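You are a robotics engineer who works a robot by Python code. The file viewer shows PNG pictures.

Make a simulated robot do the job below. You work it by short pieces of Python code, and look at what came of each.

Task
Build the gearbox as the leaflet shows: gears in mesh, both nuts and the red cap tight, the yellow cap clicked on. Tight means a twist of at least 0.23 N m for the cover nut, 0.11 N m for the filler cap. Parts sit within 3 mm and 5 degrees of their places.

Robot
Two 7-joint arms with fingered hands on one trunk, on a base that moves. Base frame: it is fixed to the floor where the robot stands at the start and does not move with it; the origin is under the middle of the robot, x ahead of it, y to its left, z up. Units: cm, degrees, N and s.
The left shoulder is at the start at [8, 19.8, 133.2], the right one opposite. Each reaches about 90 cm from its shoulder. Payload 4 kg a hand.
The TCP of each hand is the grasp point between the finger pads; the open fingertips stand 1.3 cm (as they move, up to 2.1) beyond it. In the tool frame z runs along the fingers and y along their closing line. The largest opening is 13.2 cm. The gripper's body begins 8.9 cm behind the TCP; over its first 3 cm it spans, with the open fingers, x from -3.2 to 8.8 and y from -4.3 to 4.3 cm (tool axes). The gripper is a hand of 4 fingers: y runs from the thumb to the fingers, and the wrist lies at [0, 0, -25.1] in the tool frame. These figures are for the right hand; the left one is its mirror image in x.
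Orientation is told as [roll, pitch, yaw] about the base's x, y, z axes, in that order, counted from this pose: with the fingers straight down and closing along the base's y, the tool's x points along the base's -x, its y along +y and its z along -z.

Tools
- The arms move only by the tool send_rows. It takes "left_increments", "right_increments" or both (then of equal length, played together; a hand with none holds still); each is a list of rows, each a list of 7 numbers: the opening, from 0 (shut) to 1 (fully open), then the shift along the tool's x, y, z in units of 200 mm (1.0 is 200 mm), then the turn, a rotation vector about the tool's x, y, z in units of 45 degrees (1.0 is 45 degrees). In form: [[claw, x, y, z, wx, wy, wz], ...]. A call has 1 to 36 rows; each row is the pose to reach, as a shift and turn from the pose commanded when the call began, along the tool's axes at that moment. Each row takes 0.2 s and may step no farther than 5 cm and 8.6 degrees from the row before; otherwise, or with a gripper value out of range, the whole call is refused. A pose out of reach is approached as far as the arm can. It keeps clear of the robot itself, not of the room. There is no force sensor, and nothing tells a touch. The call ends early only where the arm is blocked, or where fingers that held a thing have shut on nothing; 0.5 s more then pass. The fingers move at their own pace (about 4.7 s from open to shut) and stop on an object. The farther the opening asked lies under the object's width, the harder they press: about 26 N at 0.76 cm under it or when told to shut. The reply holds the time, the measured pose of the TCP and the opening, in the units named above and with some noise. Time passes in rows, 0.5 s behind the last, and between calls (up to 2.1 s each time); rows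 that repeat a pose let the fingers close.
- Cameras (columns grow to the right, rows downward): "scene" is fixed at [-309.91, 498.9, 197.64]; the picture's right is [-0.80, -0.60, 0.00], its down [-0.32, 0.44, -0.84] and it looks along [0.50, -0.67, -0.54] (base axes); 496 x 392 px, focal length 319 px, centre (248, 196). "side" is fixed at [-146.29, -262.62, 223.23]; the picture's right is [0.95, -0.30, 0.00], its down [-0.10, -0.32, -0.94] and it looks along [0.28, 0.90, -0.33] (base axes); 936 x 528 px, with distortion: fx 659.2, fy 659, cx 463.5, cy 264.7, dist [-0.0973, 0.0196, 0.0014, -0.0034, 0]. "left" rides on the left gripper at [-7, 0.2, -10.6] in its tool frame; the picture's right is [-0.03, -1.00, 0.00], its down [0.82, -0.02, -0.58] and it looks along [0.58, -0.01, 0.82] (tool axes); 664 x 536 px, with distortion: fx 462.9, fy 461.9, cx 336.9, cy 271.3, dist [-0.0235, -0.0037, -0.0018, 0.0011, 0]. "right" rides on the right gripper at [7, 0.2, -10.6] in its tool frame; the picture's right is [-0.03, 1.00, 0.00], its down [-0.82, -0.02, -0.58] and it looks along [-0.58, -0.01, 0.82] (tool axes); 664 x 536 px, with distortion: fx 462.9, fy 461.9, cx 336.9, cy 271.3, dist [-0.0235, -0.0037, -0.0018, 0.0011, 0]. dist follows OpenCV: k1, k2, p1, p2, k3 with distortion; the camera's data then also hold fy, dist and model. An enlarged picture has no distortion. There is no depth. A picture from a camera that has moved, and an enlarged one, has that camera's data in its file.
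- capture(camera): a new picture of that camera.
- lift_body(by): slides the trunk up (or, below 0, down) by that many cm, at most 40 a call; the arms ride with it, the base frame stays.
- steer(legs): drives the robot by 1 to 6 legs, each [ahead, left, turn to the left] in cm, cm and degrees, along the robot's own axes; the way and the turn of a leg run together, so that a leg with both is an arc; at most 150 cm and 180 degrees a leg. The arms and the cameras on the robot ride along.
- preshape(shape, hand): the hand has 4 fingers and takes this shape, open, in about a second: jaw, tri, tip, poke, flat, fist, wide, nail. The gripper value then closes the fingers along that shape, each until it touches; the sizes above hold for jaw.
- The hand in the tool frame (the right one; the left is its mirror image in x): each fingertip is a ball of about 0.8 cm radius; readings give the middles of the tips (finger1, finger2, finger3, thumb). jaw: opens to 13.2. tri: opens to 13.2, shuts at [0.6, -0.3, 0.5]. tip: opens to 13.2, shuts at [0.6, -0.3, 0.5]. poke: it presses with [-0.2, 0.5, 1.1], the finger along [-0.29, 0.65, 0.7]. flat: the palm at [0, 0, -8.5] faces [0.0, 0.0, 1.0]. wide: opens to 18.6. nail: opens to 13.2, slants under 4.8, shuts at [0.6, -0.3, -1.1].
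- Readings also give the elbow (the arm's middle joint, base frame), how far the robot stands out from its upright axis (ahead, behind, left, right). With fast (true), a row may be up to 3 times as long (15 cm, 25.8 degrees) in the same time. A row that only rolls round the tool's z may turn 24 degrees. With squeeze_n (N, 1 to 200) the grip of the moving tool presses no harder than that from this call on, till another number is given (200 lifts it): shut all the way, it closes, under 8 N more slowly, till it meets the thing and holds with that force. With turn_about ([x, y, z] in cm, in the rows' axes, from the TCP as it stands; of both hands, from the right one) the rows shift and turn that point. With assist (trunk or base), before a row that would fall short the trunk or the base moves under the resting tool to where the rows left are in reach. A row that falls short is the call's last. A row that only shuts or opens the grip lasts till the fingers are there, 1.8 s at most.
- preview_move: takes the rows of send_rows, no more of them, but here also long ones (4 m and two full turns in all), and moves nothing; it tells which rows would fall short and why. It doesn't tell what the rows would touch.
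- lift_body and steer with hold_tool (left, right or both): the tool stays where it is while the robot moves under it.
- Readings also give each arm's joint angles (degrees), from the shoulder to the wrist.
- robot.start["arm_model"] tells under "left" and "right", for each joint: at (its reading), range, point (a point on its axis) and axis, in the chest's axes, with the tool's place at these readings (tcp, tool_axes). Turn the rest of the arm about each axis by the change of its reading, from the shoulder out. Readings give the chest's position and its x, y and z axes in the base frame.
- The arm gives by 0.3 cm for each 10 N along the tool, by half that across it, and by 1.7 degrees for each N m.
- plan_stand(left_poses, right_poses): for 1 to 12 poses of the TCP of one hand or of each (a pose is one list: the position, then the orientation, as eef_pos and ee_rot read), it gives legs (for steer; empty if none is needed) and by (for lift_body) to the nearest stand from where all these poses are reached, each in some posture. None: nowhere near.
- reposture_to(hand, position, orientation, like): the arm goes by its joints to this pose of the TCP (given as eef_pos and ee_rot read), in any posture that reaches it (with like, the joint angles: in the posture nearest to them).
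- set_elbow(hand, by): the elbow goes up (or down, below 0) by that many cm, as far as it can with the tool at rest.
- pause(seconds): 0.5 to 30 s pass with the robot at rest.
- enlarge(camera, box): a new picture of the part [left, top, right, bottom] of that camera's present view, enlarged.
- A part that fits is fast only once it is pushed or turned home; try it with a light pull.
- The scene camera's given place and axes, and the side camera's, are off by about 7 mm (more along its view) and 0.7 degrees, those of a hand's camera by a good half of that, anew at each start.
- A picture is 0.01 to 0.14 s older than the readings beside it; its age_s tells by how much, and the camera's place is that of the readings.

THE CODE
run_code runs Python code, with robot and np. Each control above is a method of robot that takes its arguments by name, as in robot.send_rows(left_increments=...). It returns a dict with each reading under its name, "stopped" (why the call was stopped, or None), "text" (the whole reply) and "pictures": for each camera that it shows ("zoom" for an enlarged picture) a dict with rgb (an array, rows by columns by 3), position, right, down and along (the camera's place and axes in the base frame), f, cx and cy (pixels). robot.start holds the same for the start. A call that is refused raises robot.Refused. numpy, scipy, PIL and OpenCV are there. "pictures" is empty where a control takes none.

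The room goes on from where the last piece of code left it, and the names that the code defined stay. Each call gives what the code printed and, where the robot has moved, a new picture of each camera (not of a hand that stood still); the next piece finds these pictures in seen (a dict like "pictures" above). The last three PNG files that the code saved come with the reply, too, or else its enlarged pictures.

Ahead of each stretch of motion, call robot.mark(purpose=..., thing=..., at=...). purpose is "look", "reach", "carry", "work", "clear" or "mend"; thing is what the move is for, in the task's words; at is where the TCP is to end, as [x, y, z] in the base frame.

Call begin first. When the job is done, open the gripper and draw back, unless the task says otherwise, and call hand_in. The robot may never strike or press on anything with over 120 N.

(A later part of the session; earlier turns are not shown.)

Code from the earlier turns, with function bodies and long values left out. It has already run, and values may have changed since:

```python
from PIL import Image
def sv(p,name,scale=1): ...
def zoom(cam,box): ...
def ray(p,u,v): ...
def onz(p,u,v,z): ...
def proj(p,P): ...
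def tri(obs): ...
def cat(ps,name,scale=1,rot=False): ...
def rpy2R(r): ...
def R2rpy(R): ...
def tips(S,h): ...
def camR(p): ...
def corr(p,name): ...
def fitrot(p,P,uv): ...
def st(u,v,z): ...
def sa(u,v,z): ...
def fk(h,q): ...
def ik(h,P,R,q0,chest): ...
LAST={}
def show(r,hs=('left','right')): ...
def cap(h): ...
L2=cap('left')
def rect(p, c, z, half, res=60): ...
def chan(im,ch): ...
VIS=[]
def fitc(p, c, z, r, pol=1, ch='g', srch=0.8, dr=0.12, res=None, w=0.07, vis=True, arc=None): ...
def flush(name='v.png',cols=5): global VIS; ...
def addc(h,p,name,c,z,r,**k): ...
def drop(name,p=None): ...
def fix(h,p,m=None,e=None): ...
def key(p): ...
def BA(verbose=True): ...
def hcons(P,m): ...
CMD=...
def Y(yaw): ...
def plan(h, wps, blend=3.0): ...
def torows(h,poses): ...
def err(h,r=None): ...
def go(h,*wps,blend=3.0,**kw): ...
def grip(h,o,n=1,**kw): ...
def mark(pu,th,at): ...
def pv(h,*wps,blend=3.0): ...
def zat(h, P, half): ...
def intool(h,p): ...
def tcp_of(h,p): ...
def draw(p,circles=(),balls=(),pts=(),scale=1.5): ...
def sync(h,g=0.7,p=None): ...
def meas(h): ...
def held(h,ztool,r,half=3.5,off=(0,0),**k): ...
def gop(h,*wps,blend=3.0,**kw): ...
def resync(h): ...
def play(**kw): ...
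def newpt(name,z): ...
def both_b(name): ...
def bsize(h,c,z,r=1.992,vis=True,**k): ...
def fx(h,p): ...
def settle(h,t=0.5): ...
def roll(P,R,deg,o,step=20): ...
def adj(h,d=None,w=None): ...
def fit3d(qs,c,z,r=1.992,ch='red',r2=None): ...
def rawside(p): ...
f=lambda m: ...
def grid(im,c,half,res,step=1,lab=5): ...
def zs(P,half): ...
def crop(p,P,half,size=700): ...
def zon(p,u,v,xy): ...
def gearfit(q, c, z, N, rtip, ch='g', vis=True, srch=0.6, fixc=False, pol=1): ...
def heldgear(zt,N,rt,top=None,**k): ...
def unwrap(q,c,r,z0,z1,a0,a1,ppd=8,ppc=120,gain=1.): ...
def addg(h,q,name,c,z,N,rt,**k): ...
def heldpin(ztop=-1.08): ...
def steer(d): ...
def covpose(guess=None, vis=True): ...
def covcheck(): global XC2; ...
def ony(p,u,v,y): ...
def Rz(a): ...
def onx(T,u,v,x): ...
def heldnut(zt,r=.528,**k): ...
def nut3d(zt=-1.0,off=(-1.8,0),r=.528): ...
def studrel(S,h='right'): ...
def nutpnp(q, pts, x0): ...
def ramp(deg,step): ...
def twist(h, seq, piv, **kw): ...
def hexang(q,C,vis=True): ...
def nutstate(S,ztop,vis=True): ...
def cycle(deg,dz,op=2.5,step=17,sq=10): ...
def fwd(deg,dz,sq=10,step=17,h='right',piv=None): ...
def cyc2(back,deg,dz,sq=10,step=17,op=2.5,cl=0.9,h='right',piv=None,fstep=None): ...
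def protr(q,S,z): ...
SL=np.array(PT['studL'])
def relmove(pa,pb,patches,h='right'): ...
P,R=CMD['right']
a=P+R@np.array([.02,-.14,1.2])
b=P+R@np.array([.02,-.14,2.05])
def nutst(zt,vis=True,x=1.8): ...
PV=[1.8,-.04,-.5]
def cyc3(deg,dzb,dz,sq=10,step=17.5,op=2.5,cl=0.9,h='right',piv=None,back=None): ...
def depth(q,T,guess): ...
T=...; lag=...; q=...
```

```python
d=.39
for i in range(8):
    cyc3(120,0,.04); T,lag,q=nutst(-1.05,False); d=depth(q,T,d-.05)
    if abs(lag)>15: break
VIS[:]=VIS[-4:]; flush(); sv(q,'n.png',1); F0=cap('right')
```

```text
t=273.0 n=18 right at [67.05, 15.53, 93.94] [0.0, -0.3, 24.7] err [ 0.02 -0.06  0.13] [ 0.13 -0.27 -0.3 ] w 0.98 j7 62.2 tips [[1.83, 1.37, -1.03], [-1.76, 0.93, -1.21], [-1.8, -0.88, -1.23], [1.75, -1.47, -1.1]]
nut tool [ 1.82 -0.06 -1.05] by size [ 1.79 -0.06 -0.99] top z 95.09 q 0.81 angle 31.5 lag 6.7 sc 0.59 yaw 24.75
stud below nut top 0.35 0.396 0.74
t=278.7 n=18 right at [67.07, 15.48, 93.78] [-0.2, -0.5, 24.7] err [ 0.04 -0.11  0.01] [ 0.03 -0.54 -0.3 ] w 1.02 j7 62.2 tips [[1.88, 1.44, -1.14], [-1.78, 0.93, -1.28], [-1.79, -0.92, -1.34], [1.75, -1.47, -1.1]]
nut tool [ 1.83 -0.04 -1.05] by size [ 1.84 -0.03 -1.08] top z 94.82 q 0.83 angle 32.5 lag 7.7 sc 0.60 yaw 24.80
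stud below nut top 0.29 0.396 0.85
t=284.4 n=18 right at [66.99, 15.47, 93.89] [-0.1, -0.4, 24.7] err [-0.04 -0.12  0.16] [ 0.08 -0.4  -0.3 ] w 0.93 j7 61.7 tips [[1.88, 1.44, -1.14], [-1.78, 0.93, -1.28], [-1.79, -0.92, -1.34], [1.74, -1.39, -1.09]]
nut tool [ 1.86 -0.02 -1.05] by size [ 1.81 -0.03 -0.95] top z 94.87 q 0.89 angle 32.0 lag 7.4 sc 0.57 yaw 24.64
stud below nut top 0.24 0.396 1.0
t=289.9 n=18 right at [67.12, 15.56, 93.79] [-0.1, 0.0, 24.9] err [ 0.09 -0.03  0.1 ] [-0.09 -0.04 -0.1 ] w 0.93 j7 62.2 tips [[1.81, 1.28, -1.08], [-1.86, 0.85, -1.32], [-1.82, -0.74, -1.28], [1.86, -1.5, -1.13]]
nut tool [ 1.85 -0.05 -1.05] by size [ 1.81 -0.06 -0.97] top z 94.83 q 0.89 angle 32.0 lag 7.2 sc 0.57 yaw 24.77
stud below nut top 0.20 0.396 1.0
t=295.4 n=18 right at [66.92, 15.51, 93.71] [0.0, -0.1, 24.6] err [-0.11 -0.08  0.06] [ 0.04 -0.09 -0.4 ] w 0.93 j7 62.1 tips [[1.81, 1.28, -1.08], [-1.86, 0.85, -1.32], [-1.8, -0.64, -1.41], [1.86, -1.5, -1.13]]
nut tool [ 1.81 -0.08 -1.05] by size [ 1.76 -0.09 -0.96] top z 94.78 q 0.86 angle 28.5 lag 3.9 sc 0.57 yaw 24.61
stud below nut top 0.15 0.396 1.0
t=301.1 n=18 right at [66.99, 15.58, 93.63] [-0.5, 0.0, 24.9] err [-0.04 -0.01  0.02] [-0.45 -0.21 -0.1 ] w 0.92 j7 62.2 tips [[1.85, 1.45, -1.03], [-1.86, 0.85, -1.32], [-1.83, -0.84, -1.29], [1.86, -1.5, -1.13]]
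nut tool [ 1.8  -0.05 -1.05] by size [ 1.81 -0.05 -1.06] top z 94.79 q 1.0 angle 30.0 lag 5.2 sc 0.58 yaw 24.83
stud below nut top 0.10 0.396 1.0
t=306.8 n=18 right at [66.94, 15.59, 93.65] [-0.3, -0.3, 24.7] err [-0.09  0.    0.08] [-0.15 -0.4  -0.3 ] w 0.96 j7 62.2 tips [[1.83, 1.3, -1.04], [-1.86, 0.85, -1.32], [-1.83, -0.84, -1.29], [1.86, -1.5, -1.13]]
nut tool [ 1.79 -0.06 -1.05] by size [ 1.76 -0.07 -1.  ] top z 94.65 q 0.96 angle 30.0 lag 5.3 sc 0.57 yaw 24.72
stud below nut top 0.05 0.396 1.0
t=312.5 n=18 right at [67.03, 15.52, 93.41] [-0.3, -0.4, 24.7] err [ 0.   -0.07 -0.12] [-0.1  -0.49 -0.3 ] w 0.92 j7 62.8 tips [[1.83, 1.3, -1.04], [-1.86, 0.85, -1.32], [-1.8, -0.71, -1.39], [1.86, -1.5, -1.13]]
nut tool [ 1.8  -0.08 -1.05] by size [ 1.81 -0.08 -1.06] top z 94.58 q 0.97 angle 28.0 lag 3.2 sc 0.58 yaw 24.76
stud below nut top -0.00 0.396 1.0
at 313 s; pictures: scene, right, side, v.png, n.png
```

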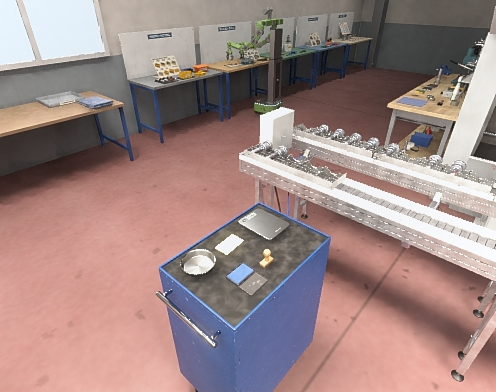

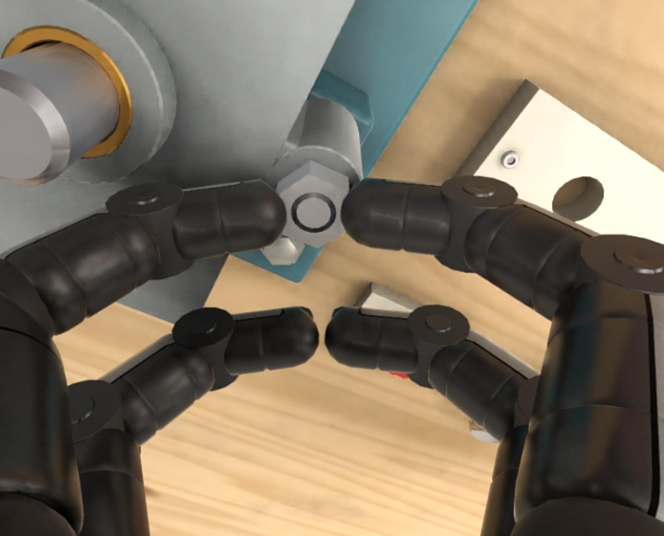

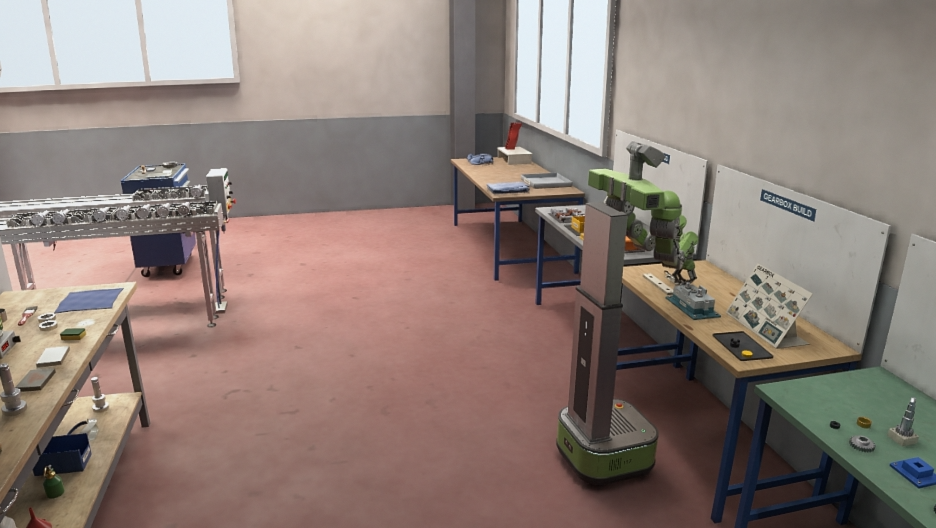

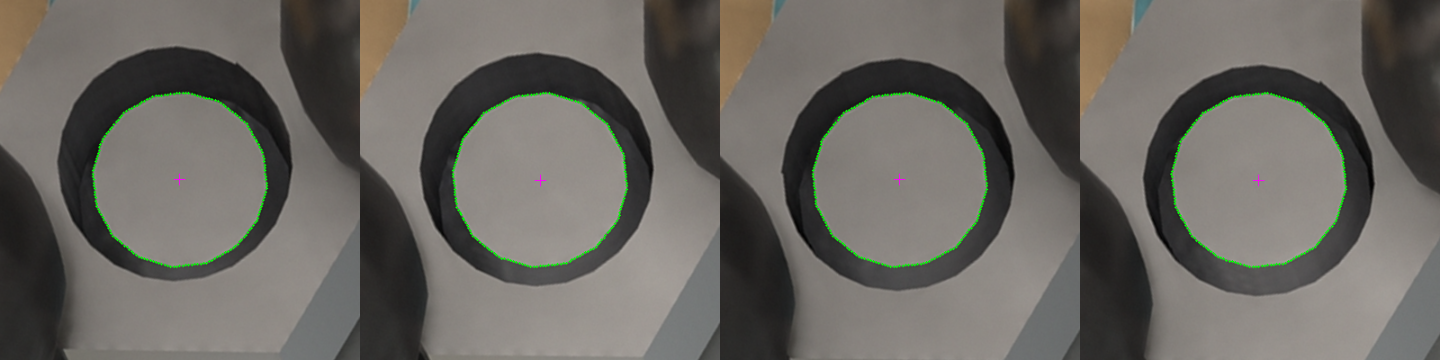

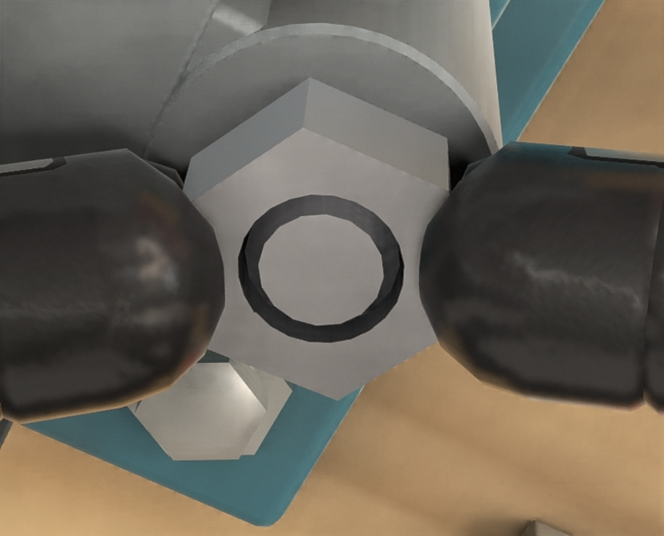

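```python
cyc2(60,60,0,sq=200,cl=0,fstep=12); F1=cap('right'); meas('right')
T,lag,q=nutst(-1.03); d=depth(q,T,0); flush()
PB=[(510,159,14,86.8),(578,198,30,86.8),(527,84,12,86.8),(322,68,12,89),(110,110,24,94.55),(371,288,9,86.5),(313,212,20,94.56),(300,275,10,86.0),(490,436,10,88.3),(460,12,10,86)]
relmove(F0,F1,PB[:-1])
```

```text
t=321.1 n=13 right at [67.01, 15.55, 93.45] [-0.4, -0.5, 25.1] err [-0.02 -0.04 -0.08] [-0.15 -0.62  0.1 ] w 0.4 j7 62.1 tips [[1.9, 1.41, -1.08], [-1.76, 0.66, -1.18], [-1.75, -0.39, -1.25], [1.81, -1.33, -1.13]]
dev [ 0.05 -0.13  0.04] [-0.13 -0.62  0.1 ]
nut tool [ 1.91  0.03 -1.03] by size [ 1.88  0.03 -0.96] top z 94.64 q 0.98 angle 30.0 lag 4.9 sc 0.58 yaw 25.10
stud below nut top -0.03 0.397 1.0
(510, 159) [ 1.89 -1.88] 0.976
(578, 198) [ 1.26 -1.3 ] 0.998
(527, 84) [ 2.58 -1.76] 0.998
(322, 68) [ 3.94 -2.36] 0.999
(110, 110) [ 5.98 -6.11] 0.992
(371, 288) [ 0.95 -2.31] 0.993
(313, 212) [ 4.03 -4.76] 0.982
(300, 275) [ 1.35 -2.82] 0.996
(490, 436) [-13.69  -3.96] 0.975
move ['0.068', '-0.030', '0.103', '0.262', '-0.780', '1.223'] sd ['0.062', '0.041', '0.120', '0.505', '0.459', '0.322']
at 321 s; pictures: scene, right, side, v.png
```

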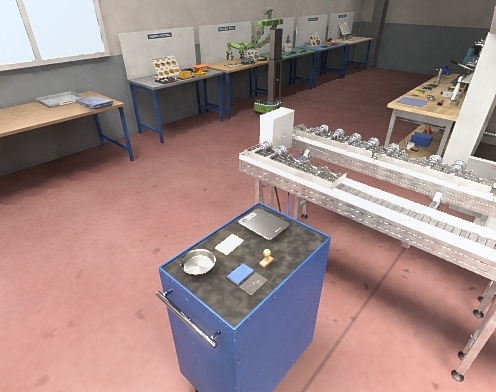

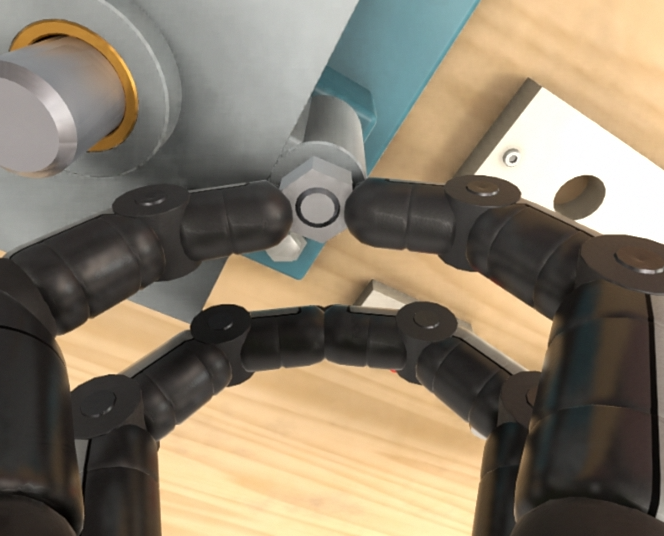

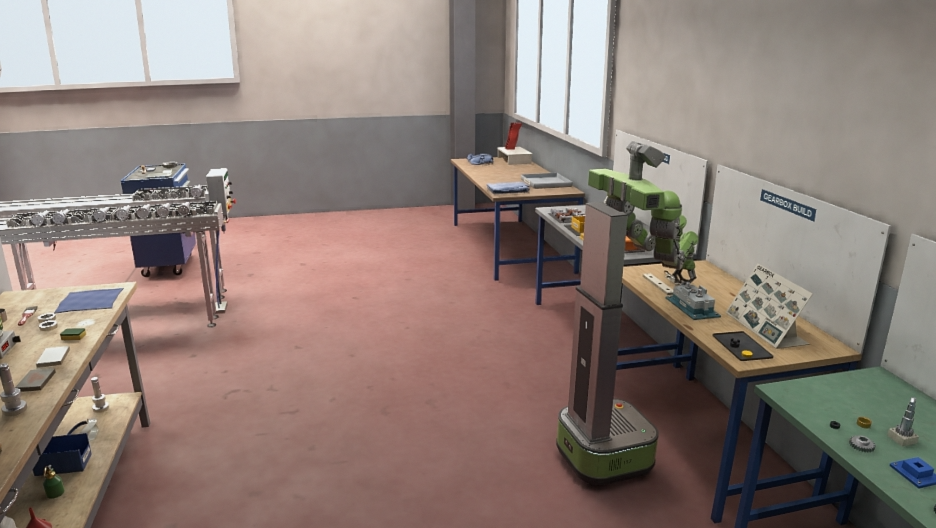

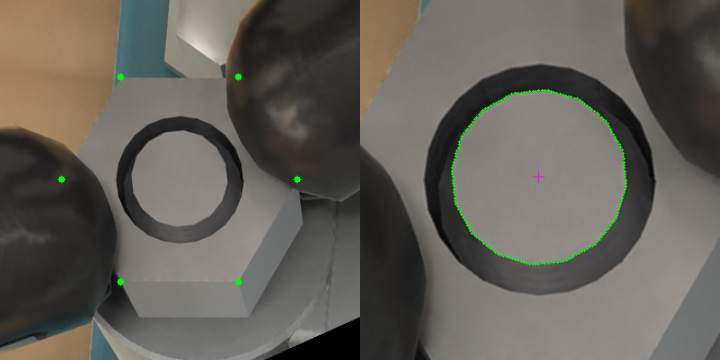

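```python
relmove(F0,F1,PB[:-2]+[(300,480,50,85.25)]); protr(q,SL,94.56); VIS.clear()
```

```text
(510, 159) [ 1.89 -1.88] 0.976
(578, 198) [ 1.26 -1.3 ] 0.998
(527, 84) [ 2.58 -1.76] 0.998
(322, 68) [ 3.94 -2.36] 0.999
(110, 110) [ 5.98 -6.11] 0.992
(371, 288) [ 0.95 -2.31] 0.993
(313, 212) [ 4.03 -4.76] 0.982
(300, 275) [ 1.35 -2.82] 0.996
(300, 480) [-0.32 -2.69] 0.995
move ['0.091', '-0.048', '0.117', '-0.100', '-0.111', '0.313'] sd ['0.005', '0.004', '0.011', '0.049', '0.035', '0.029']
bore [65.47 14.6  94.56] 0.532 0.98 stud [65.48 14.61 94.56] 0.4 1.0 stud above nut top 0.026
at 321 s; pictures: none, as the robot has not moved
```

```python
SP0=fix('left',cap('left')); SPh=fix('left',zoom('left',[290,180,460,317])); SPs=fix('left',zoom('left',[240,0,540,242]))
RED7=zat('left',[73,21.5,87.8],3)
cat([SPh,SPs],'a.png',1.3)
q=fix('left',L2); im=Image.fromarray(np.asarray(L2['rgb']).astype('uint8')).crop((80,180,260,290)).resize((1440,880),Image.BICUBIC); im.save('b.png')
sv(RED7,'c.png',1.5)
```

```text
at 321 s; pictures: a.png, b.png, c.png
```

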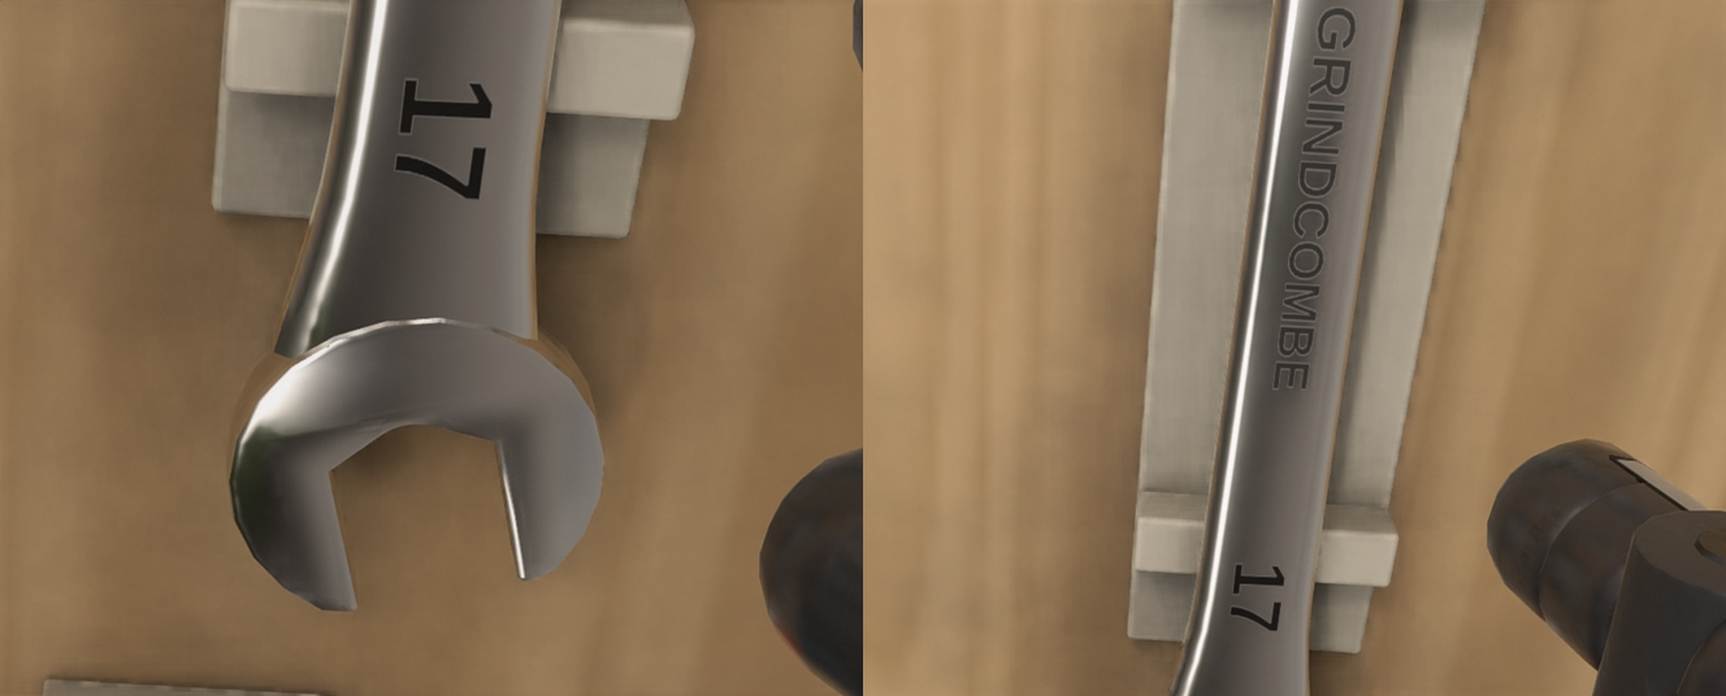

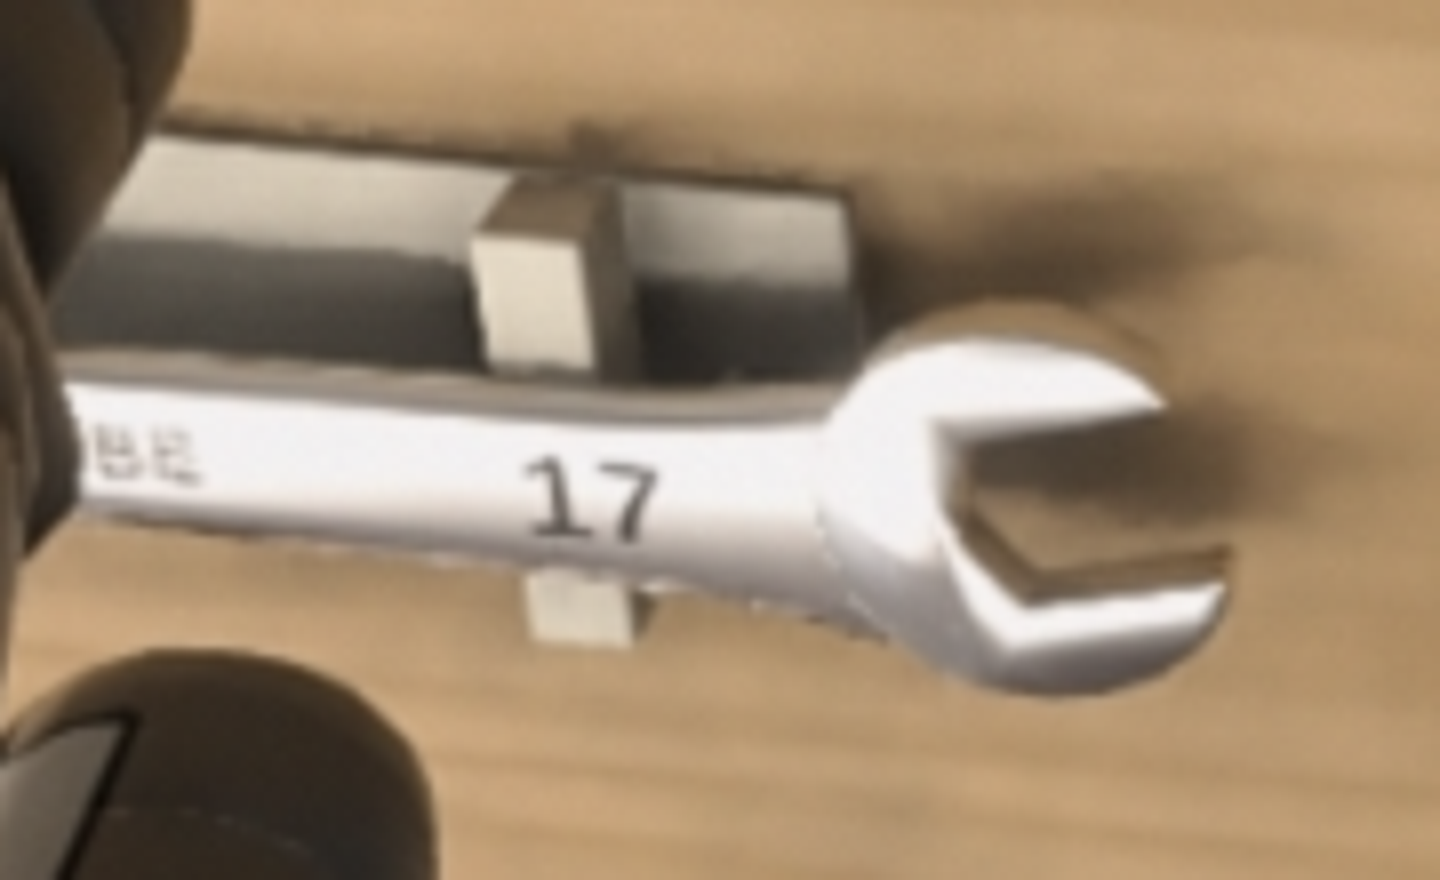

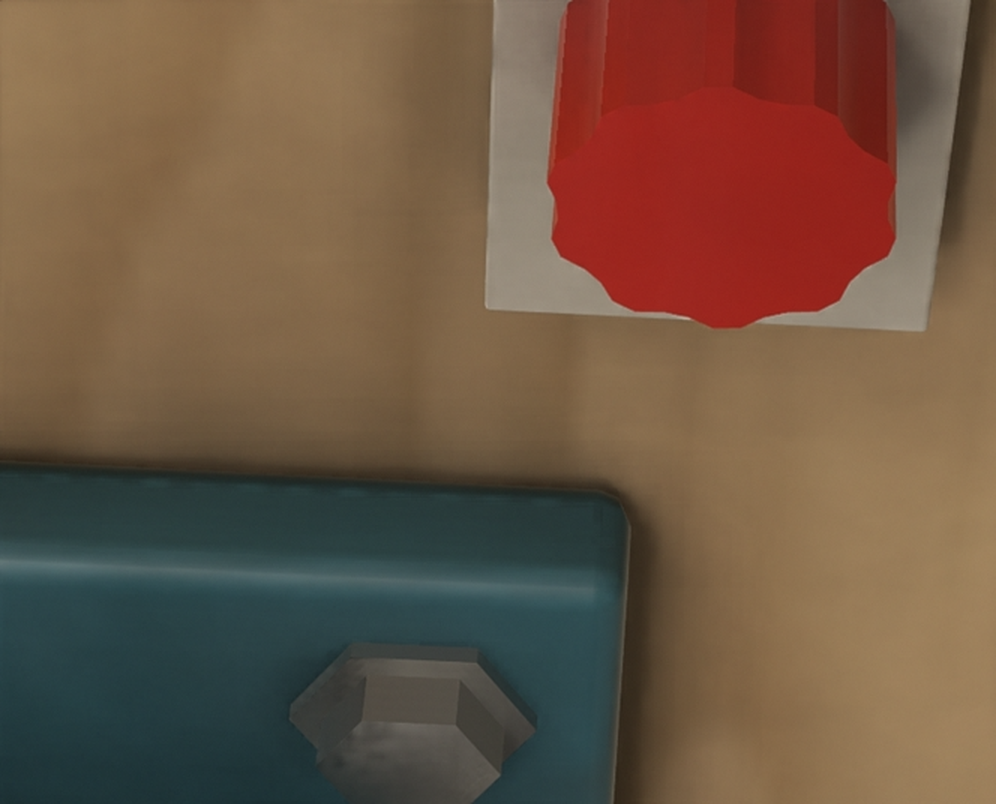

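```python
q=fix('left',L2)
FE={'tipP':((523,579),(1168,406)),'tipM':((355,609),(1228,585)),'inM':((329,470),(1028,606)),'inP':((497,440),(965,440)),'7':((396,161),(622,543)),'1':((490,112),(555,458)),'postP':((681,120),(580,240)),'postM':((226,88),(632,647)),'base':((626,238),(843,200))}
for k,(a,b) in FE.items(): print(k,tri([(SPh,a[0]/1.3,a[1]/1.3),(q,b[0]/8+80,b[1]/8+180)]))
ims=[rect(SP0,[77.5,39,0],87.9,11,40),rect(SPh,[77.7,31,0],88,2.75,160)]
Image.fromarray(np.hstack(ims)).save('a.png')
s=zs([78,42,87],6); sv(s,'s.png',1.5)
```

```text
tipP (array([78.64, 29.83, 87.03]), [0.01, 0.01])
tipM (array([76.82, 29.48, 87.11]), [0.03, 0.03])
inM (array([76.53, 31.35, 87.12]), [0.02, 0.02])
inP (array([78.26, 31.68, 87.06]), [0.01, 0.01])
7 (array([77.14, 34.97, 87.14]), [0.0, 0.0])
1 (array([78.  , 35.43, 87.07]), [0.01, 0.01])
postP (array([79.91, 35.01, 86.47]), [0.02, 0.02])
postM (array([75.53, 35.41, 86.47]), [0.01, 0.01])
base (array([79.72, 33.02, 85.27]), [0.01, 0.01])
at 321 s; pictures: a.png, s.png
```

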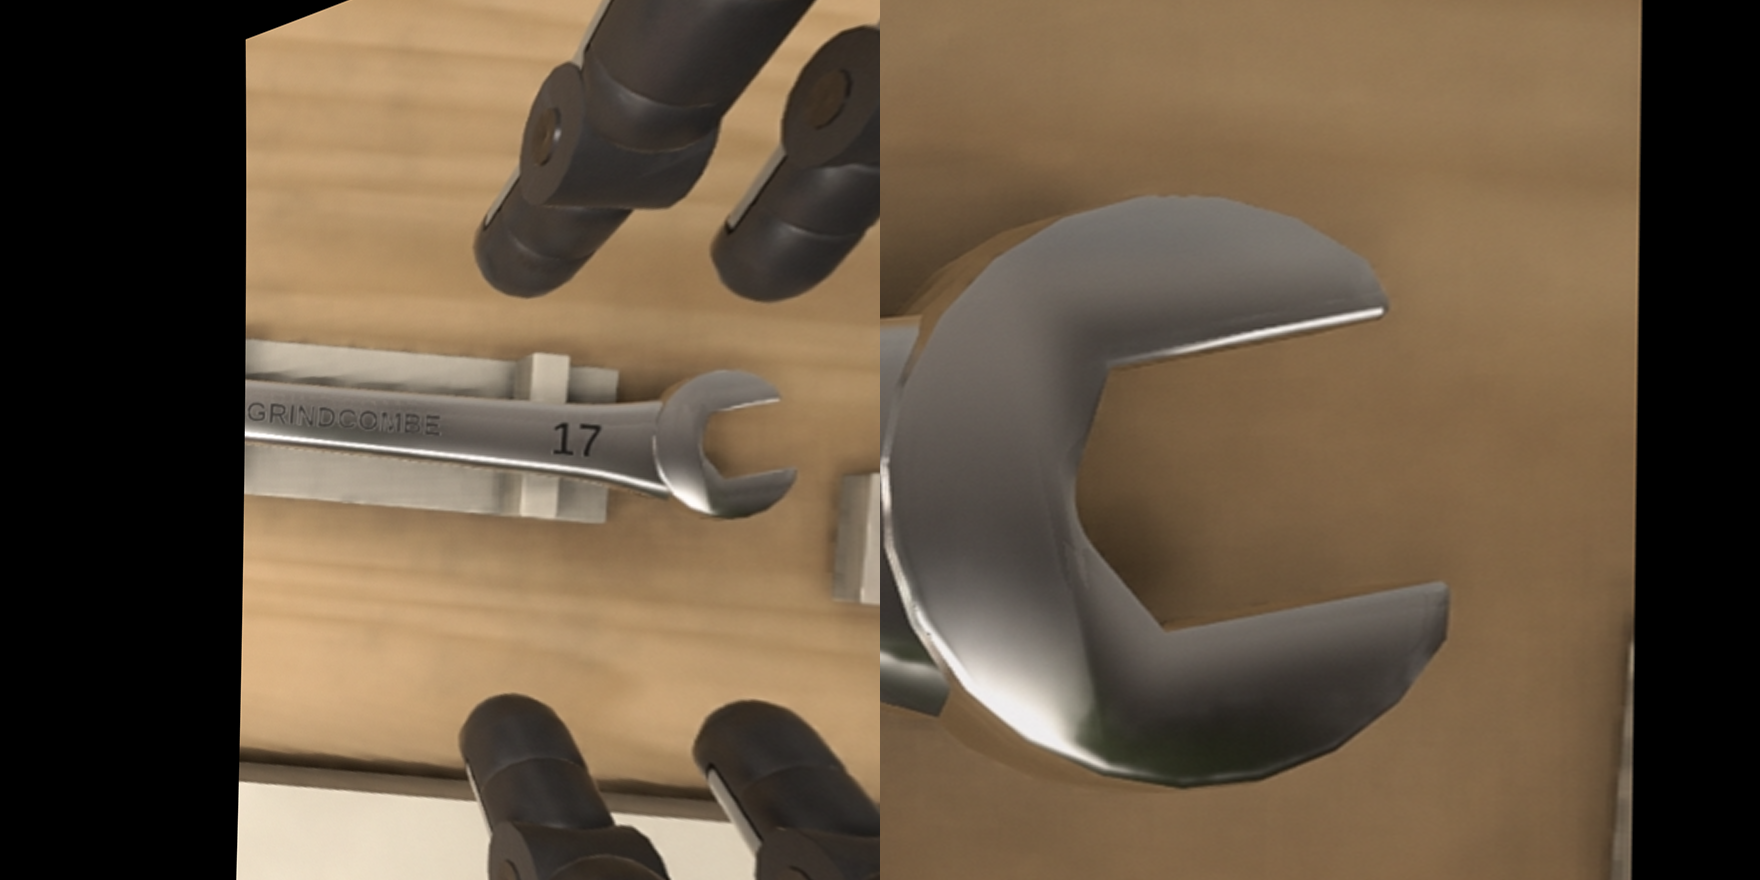

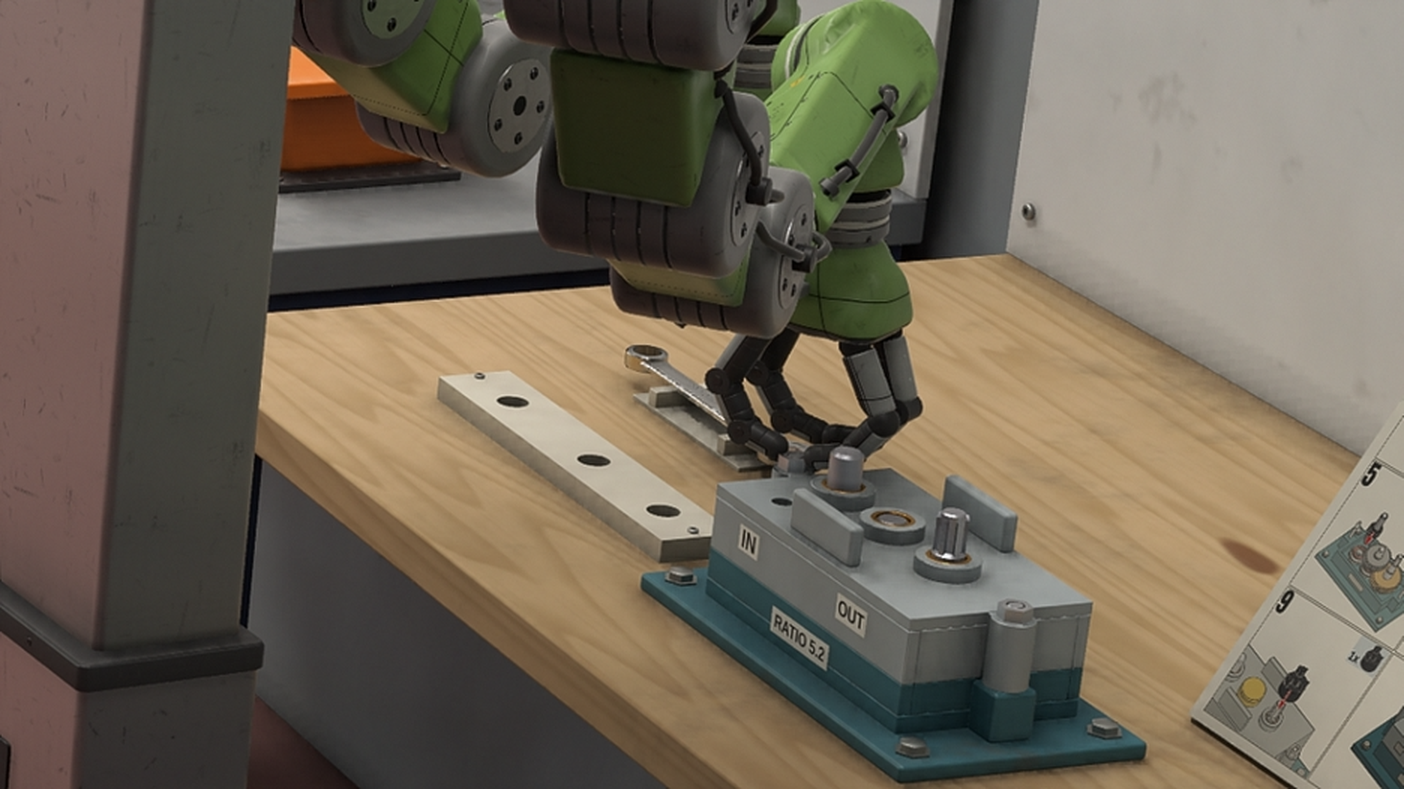

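```python
print('ring',onz(s,647/1.5,354/1.5,87.4),'post2',onz(s,650/1.5,393/1.5,86.6),'post1',onz(s,718/1.5,437/1.5,86.6))
for z in (85.3,85.6): print(z,np.linalg.norm(onz(SPh,213/1.3,210/1.3,z)-onz(SPh,626/1.3,238/1.3,z)))
print('handle',[onz(SPs,(u-863)/1.3,v/1.3,86.95) for u,v in [(1273,0),(1403,0),(1212,490),(1327,490)]])
s=zs([56,-47,86],5); sv(s,'s.png',1.5); ST=s
Image.fromarray(np.hstack([rect(s,[55,-48,0],86.15,10,40),rect(s,[55,-48,0],87.0,10,40)])).save('a.png')
C,rr,ql=fitc(s,[54.5,-51.7,87],87.0,2.3,pol=1,ch='yel',srch=1.2,arc=(-30,130)); print(C,rr,ql); flush()
```

```text
ring [79.1  49.64 87.4 ] post2 [76.24 44.88 86.6 ] post1 [75.78 36.42 86.6 ]
85.3 4.373176137525098
85.6 4.312376664205959
handle [array([77.46, 43.83, 86.95]), array([79.16, 43.81, 86.95]), array([76.79, 37.05, 86.95]), array([78.64, 37.03, 86.95])]
[ 54.76 -52.46  87.  ] 2.2312738947496102 0.53
at 321 s; pictures: s.png, a.png, v.png
```

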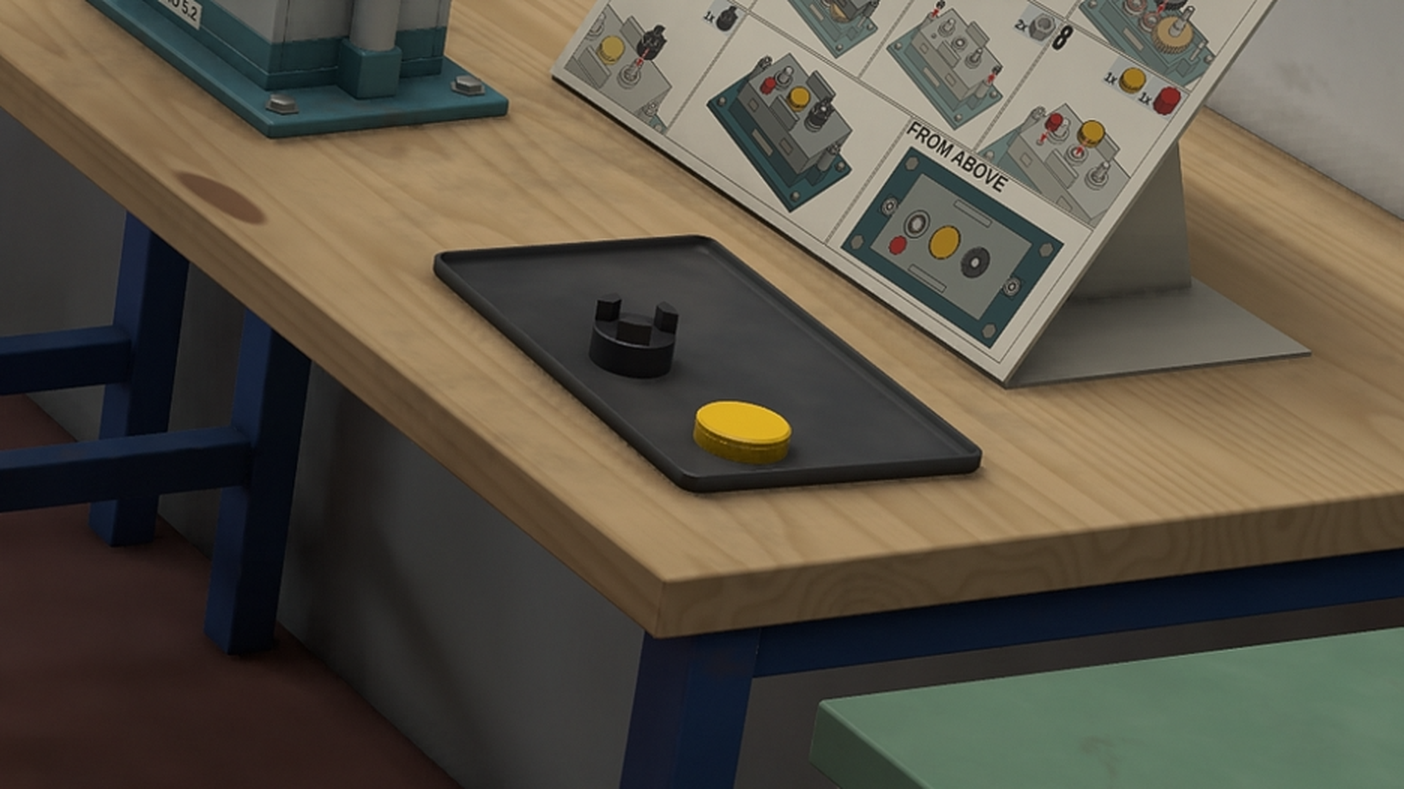

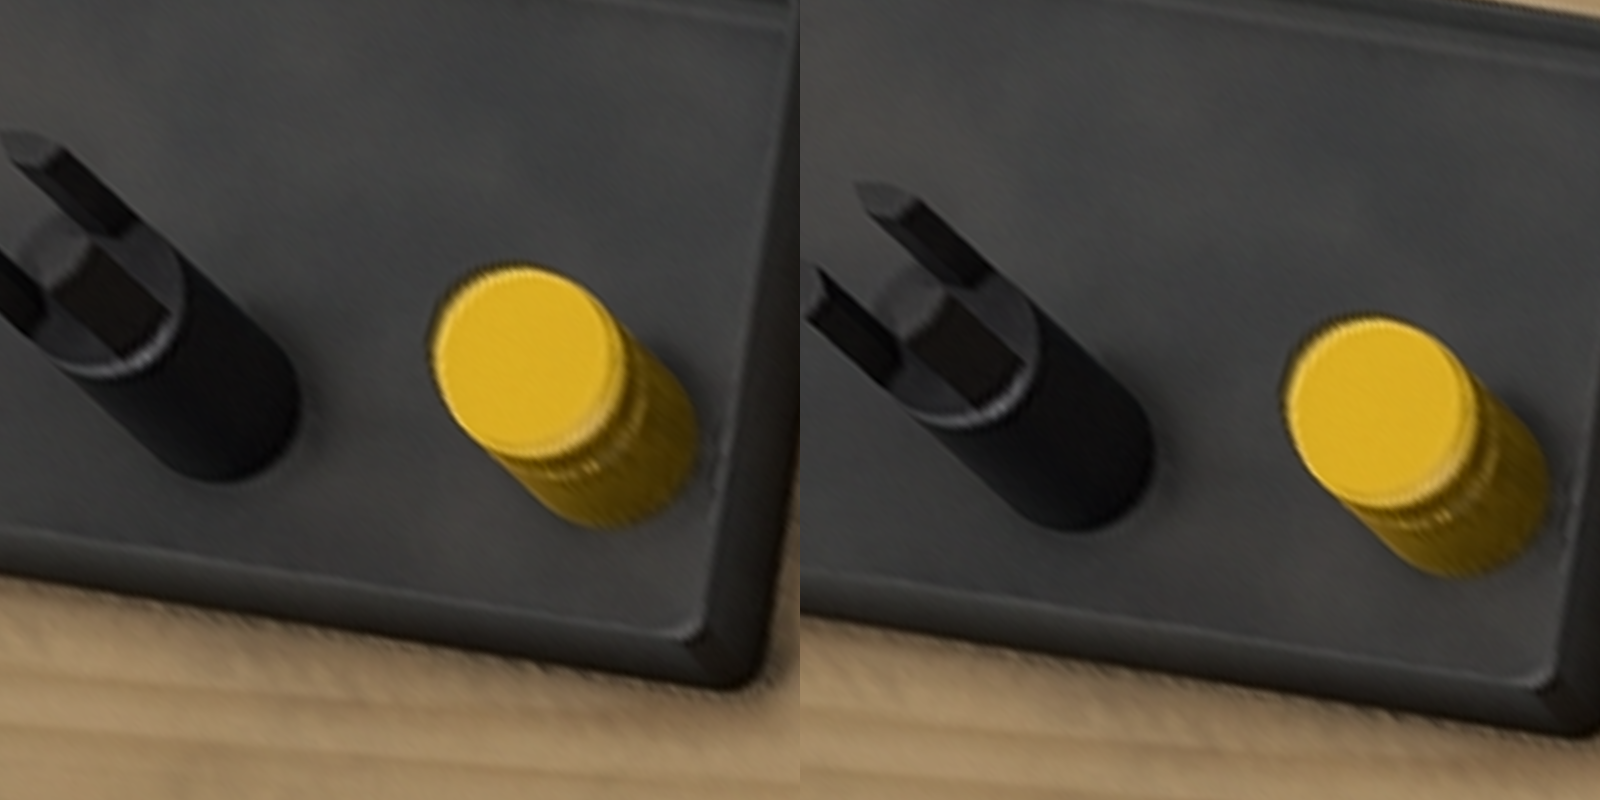

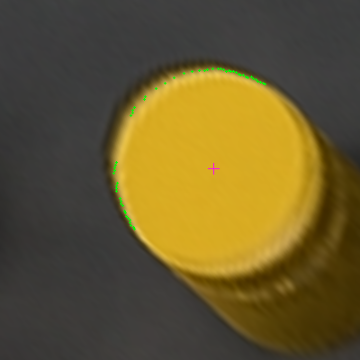

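```python
P=CMD['right'][0]; YC=np.array([54.7,-52.3,87.0])
mark('clear','second nut',[YC[0],YC[1],93])
pr=[(P,CMD['right'][1],2.5)]+plan('right',[(P+[0,.3,6.6],None,2.5,2.2),([63,-14,100.5],45,2.5,4.5),([YC[0]+1,YC[1]+5,97],80,2.5,4.5),([YC[0],YC[1],93],82,2.5,3)])
pl=plan('left',[([77.98,40.1,89.6],84.9,3.4,1.0)]); pl=[(CMD['left'][0],CMD['left'][1],6)]*(len(pr)-len(pl))+pl
t=robot.preview_move(right_increments=torows('right',pr),left_increments=torows('left',pl))['text'].split('\n')[0]; print(len(pr),t)
if 'every row' in t:
    play(right=pr,left=pl); meas('left'); print(LAST['left_fingertips'])
    SP1=fix('left',cap('left')); SP1h=zat('left',[77.5,33.2,87],3.2); sv(SP1h,'a.png',2)
```

```text
22 every row is in reach
t=327.7 n=22 left at [77.83, 40.05, 89.53] [0.1, -0.2, 85.2] err [-0.15 -0.05 -0.07] [0.21 0.08 0.3 ] w 3.41 q [20.8, 45.4, -5.2, 51.4, 36.1, -111.5, -169.6]
t=327.7 n=22 right at [54.53, -52.4, 92.92] [-0.1, 0.0, 82.0] err [-0.17 -0.1  -0.08] [-0.01 -0.1   0.  ] w 2.49 q [48.7, -10.9, 67.9, 41.4, 138.4, 121.7, -82.2]
dev [-0.09 -0.06 -0.05] [0.25 0.04 0.25]
[[-1.77, 2.44, 0.54], [1.77, 2.43, 0.5], [1.81, -2.61, 0.47], [-1.94, -2.51, 0.56]]
at 328 s; pictures: scene, right, left, side, a.png
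```

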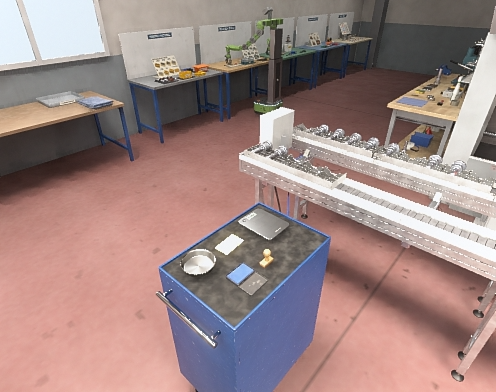

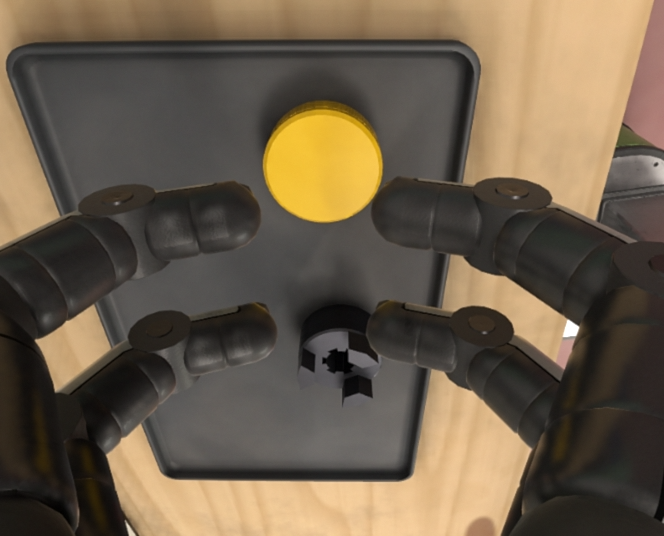

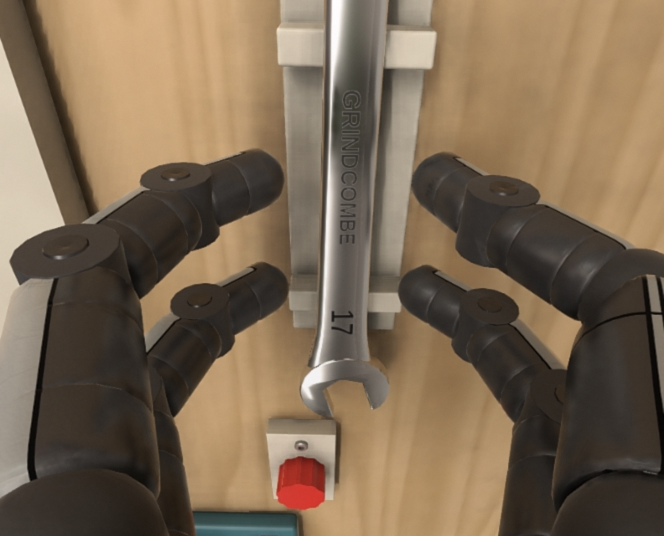

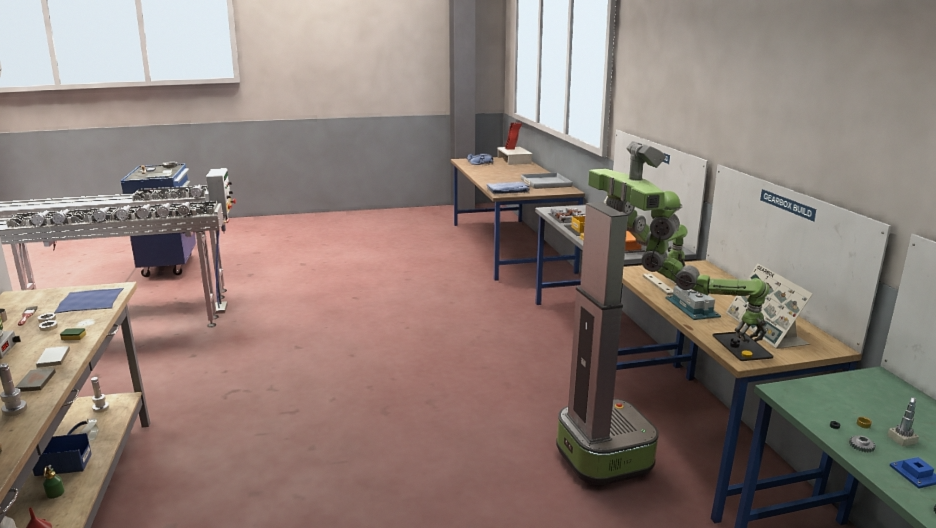

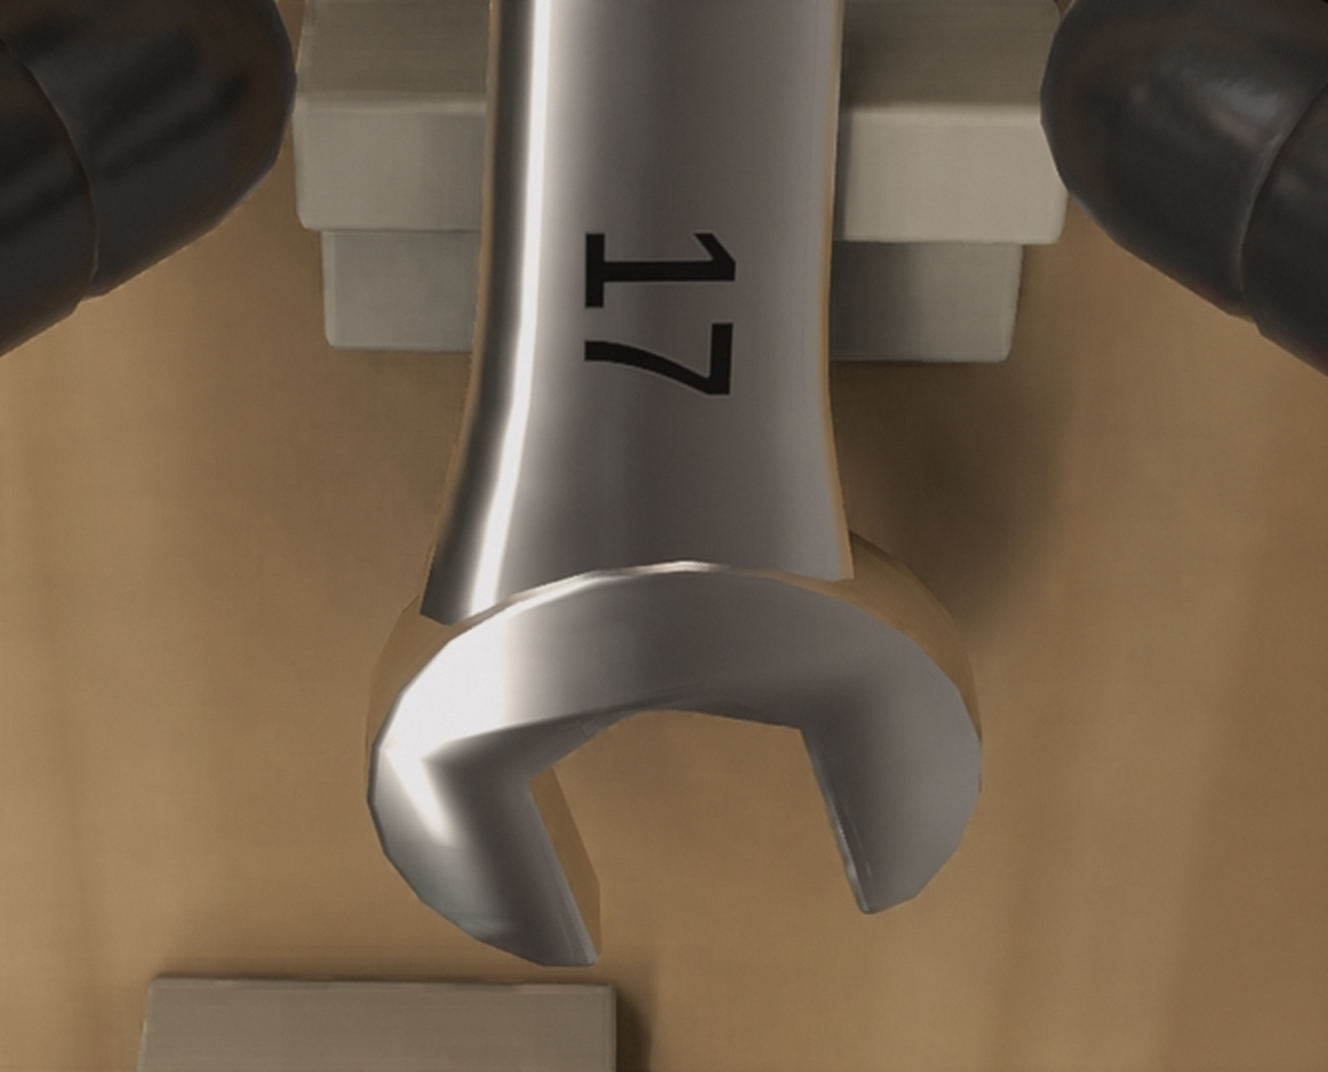

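```python
F2={'tipP':(868,910),'tipM':(596,965),'inM':(528,781),'inP':(802,728),'7':(585,350),'1':(735,270),'postP':(1060,241),'postM':(301,227),'base':(1008,361)}
for k,b in F2.items(): a=FE[k][0]; print(k,tri([(SPh,a[0]/1.3,a[1]/1.3),(SP1h,b[0]/2,b[1]/2)]))
P_,R_=tcp_of('left',SP1); print(P_,tcp_of('left',SPh)[0])
for u,v in [(327,5),(389,5),(322,200),(374,200),(277,66),(434,70),(277,27),(437,31)]: X=onz(SP1,u,v,87.0 if v in(5,200) else 86.7); print(X,R_.T@(X-P_))
YEL1=zat('right',YC,3.2); CPL1=zat('right',[55.7,-42.7,87.5],3.2); TR3=fix('right',cap('right')); RED8=zat('left',[73.8,22.8,87.8],2.5)
cat([YEL1,CPL1],'a.png',1.3)
```

```text
tipP (array([78.62, 30.06, 87.32]), [0.01, 0.01])
tipM (array([76.83, 29.77, 87.44]), [0.01, 0.01])
inM (array([76.54, 31.6 , 87.45]), [0.01, 0.01])
inP (array([78.24, 31.91, 87.39]), [0.01, 0.01])
7 (array([77.13, 35.1 , 87.4 ]), [0.01, 0.01])
1 (array([77.99, 35.55, 87.3 ]), [0.01, 0.01])
postP (array([79.86, 35.17, 86.75]), [0.01, 0.01])
postM (array([75.54, 35.55, 86.75]), [0.0, 0.0])
base (array([79.68, 33.19, 85.57]), [0.01, 0.01])
[77.95 40.03 89.56] [75.99 38.46 95.84]
[77.76 45.86 87.  ] [-5.78  0.69  2.59]
[79.35 45.76 87.  ] [-5.81 -0.9   2.59]
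[77.19 40.33 87.  ] [-0.21  0.79  2.57]
[78.87 40.22 87.  ] [-0.25 -0.9   2.57]
[76.23 44.42 86.7 ] [-4.21  2.09  2.89]
[80.65 44.03 86.7 ] [-4.2  -2.35  2.89]
[76.37 45.4  86.7 ] [-5.2   2.04  2.89]
[80.68 45.03 86.7 ] [-5.2  -2.29  2.89]
at 328 s; pictures: a.png
```

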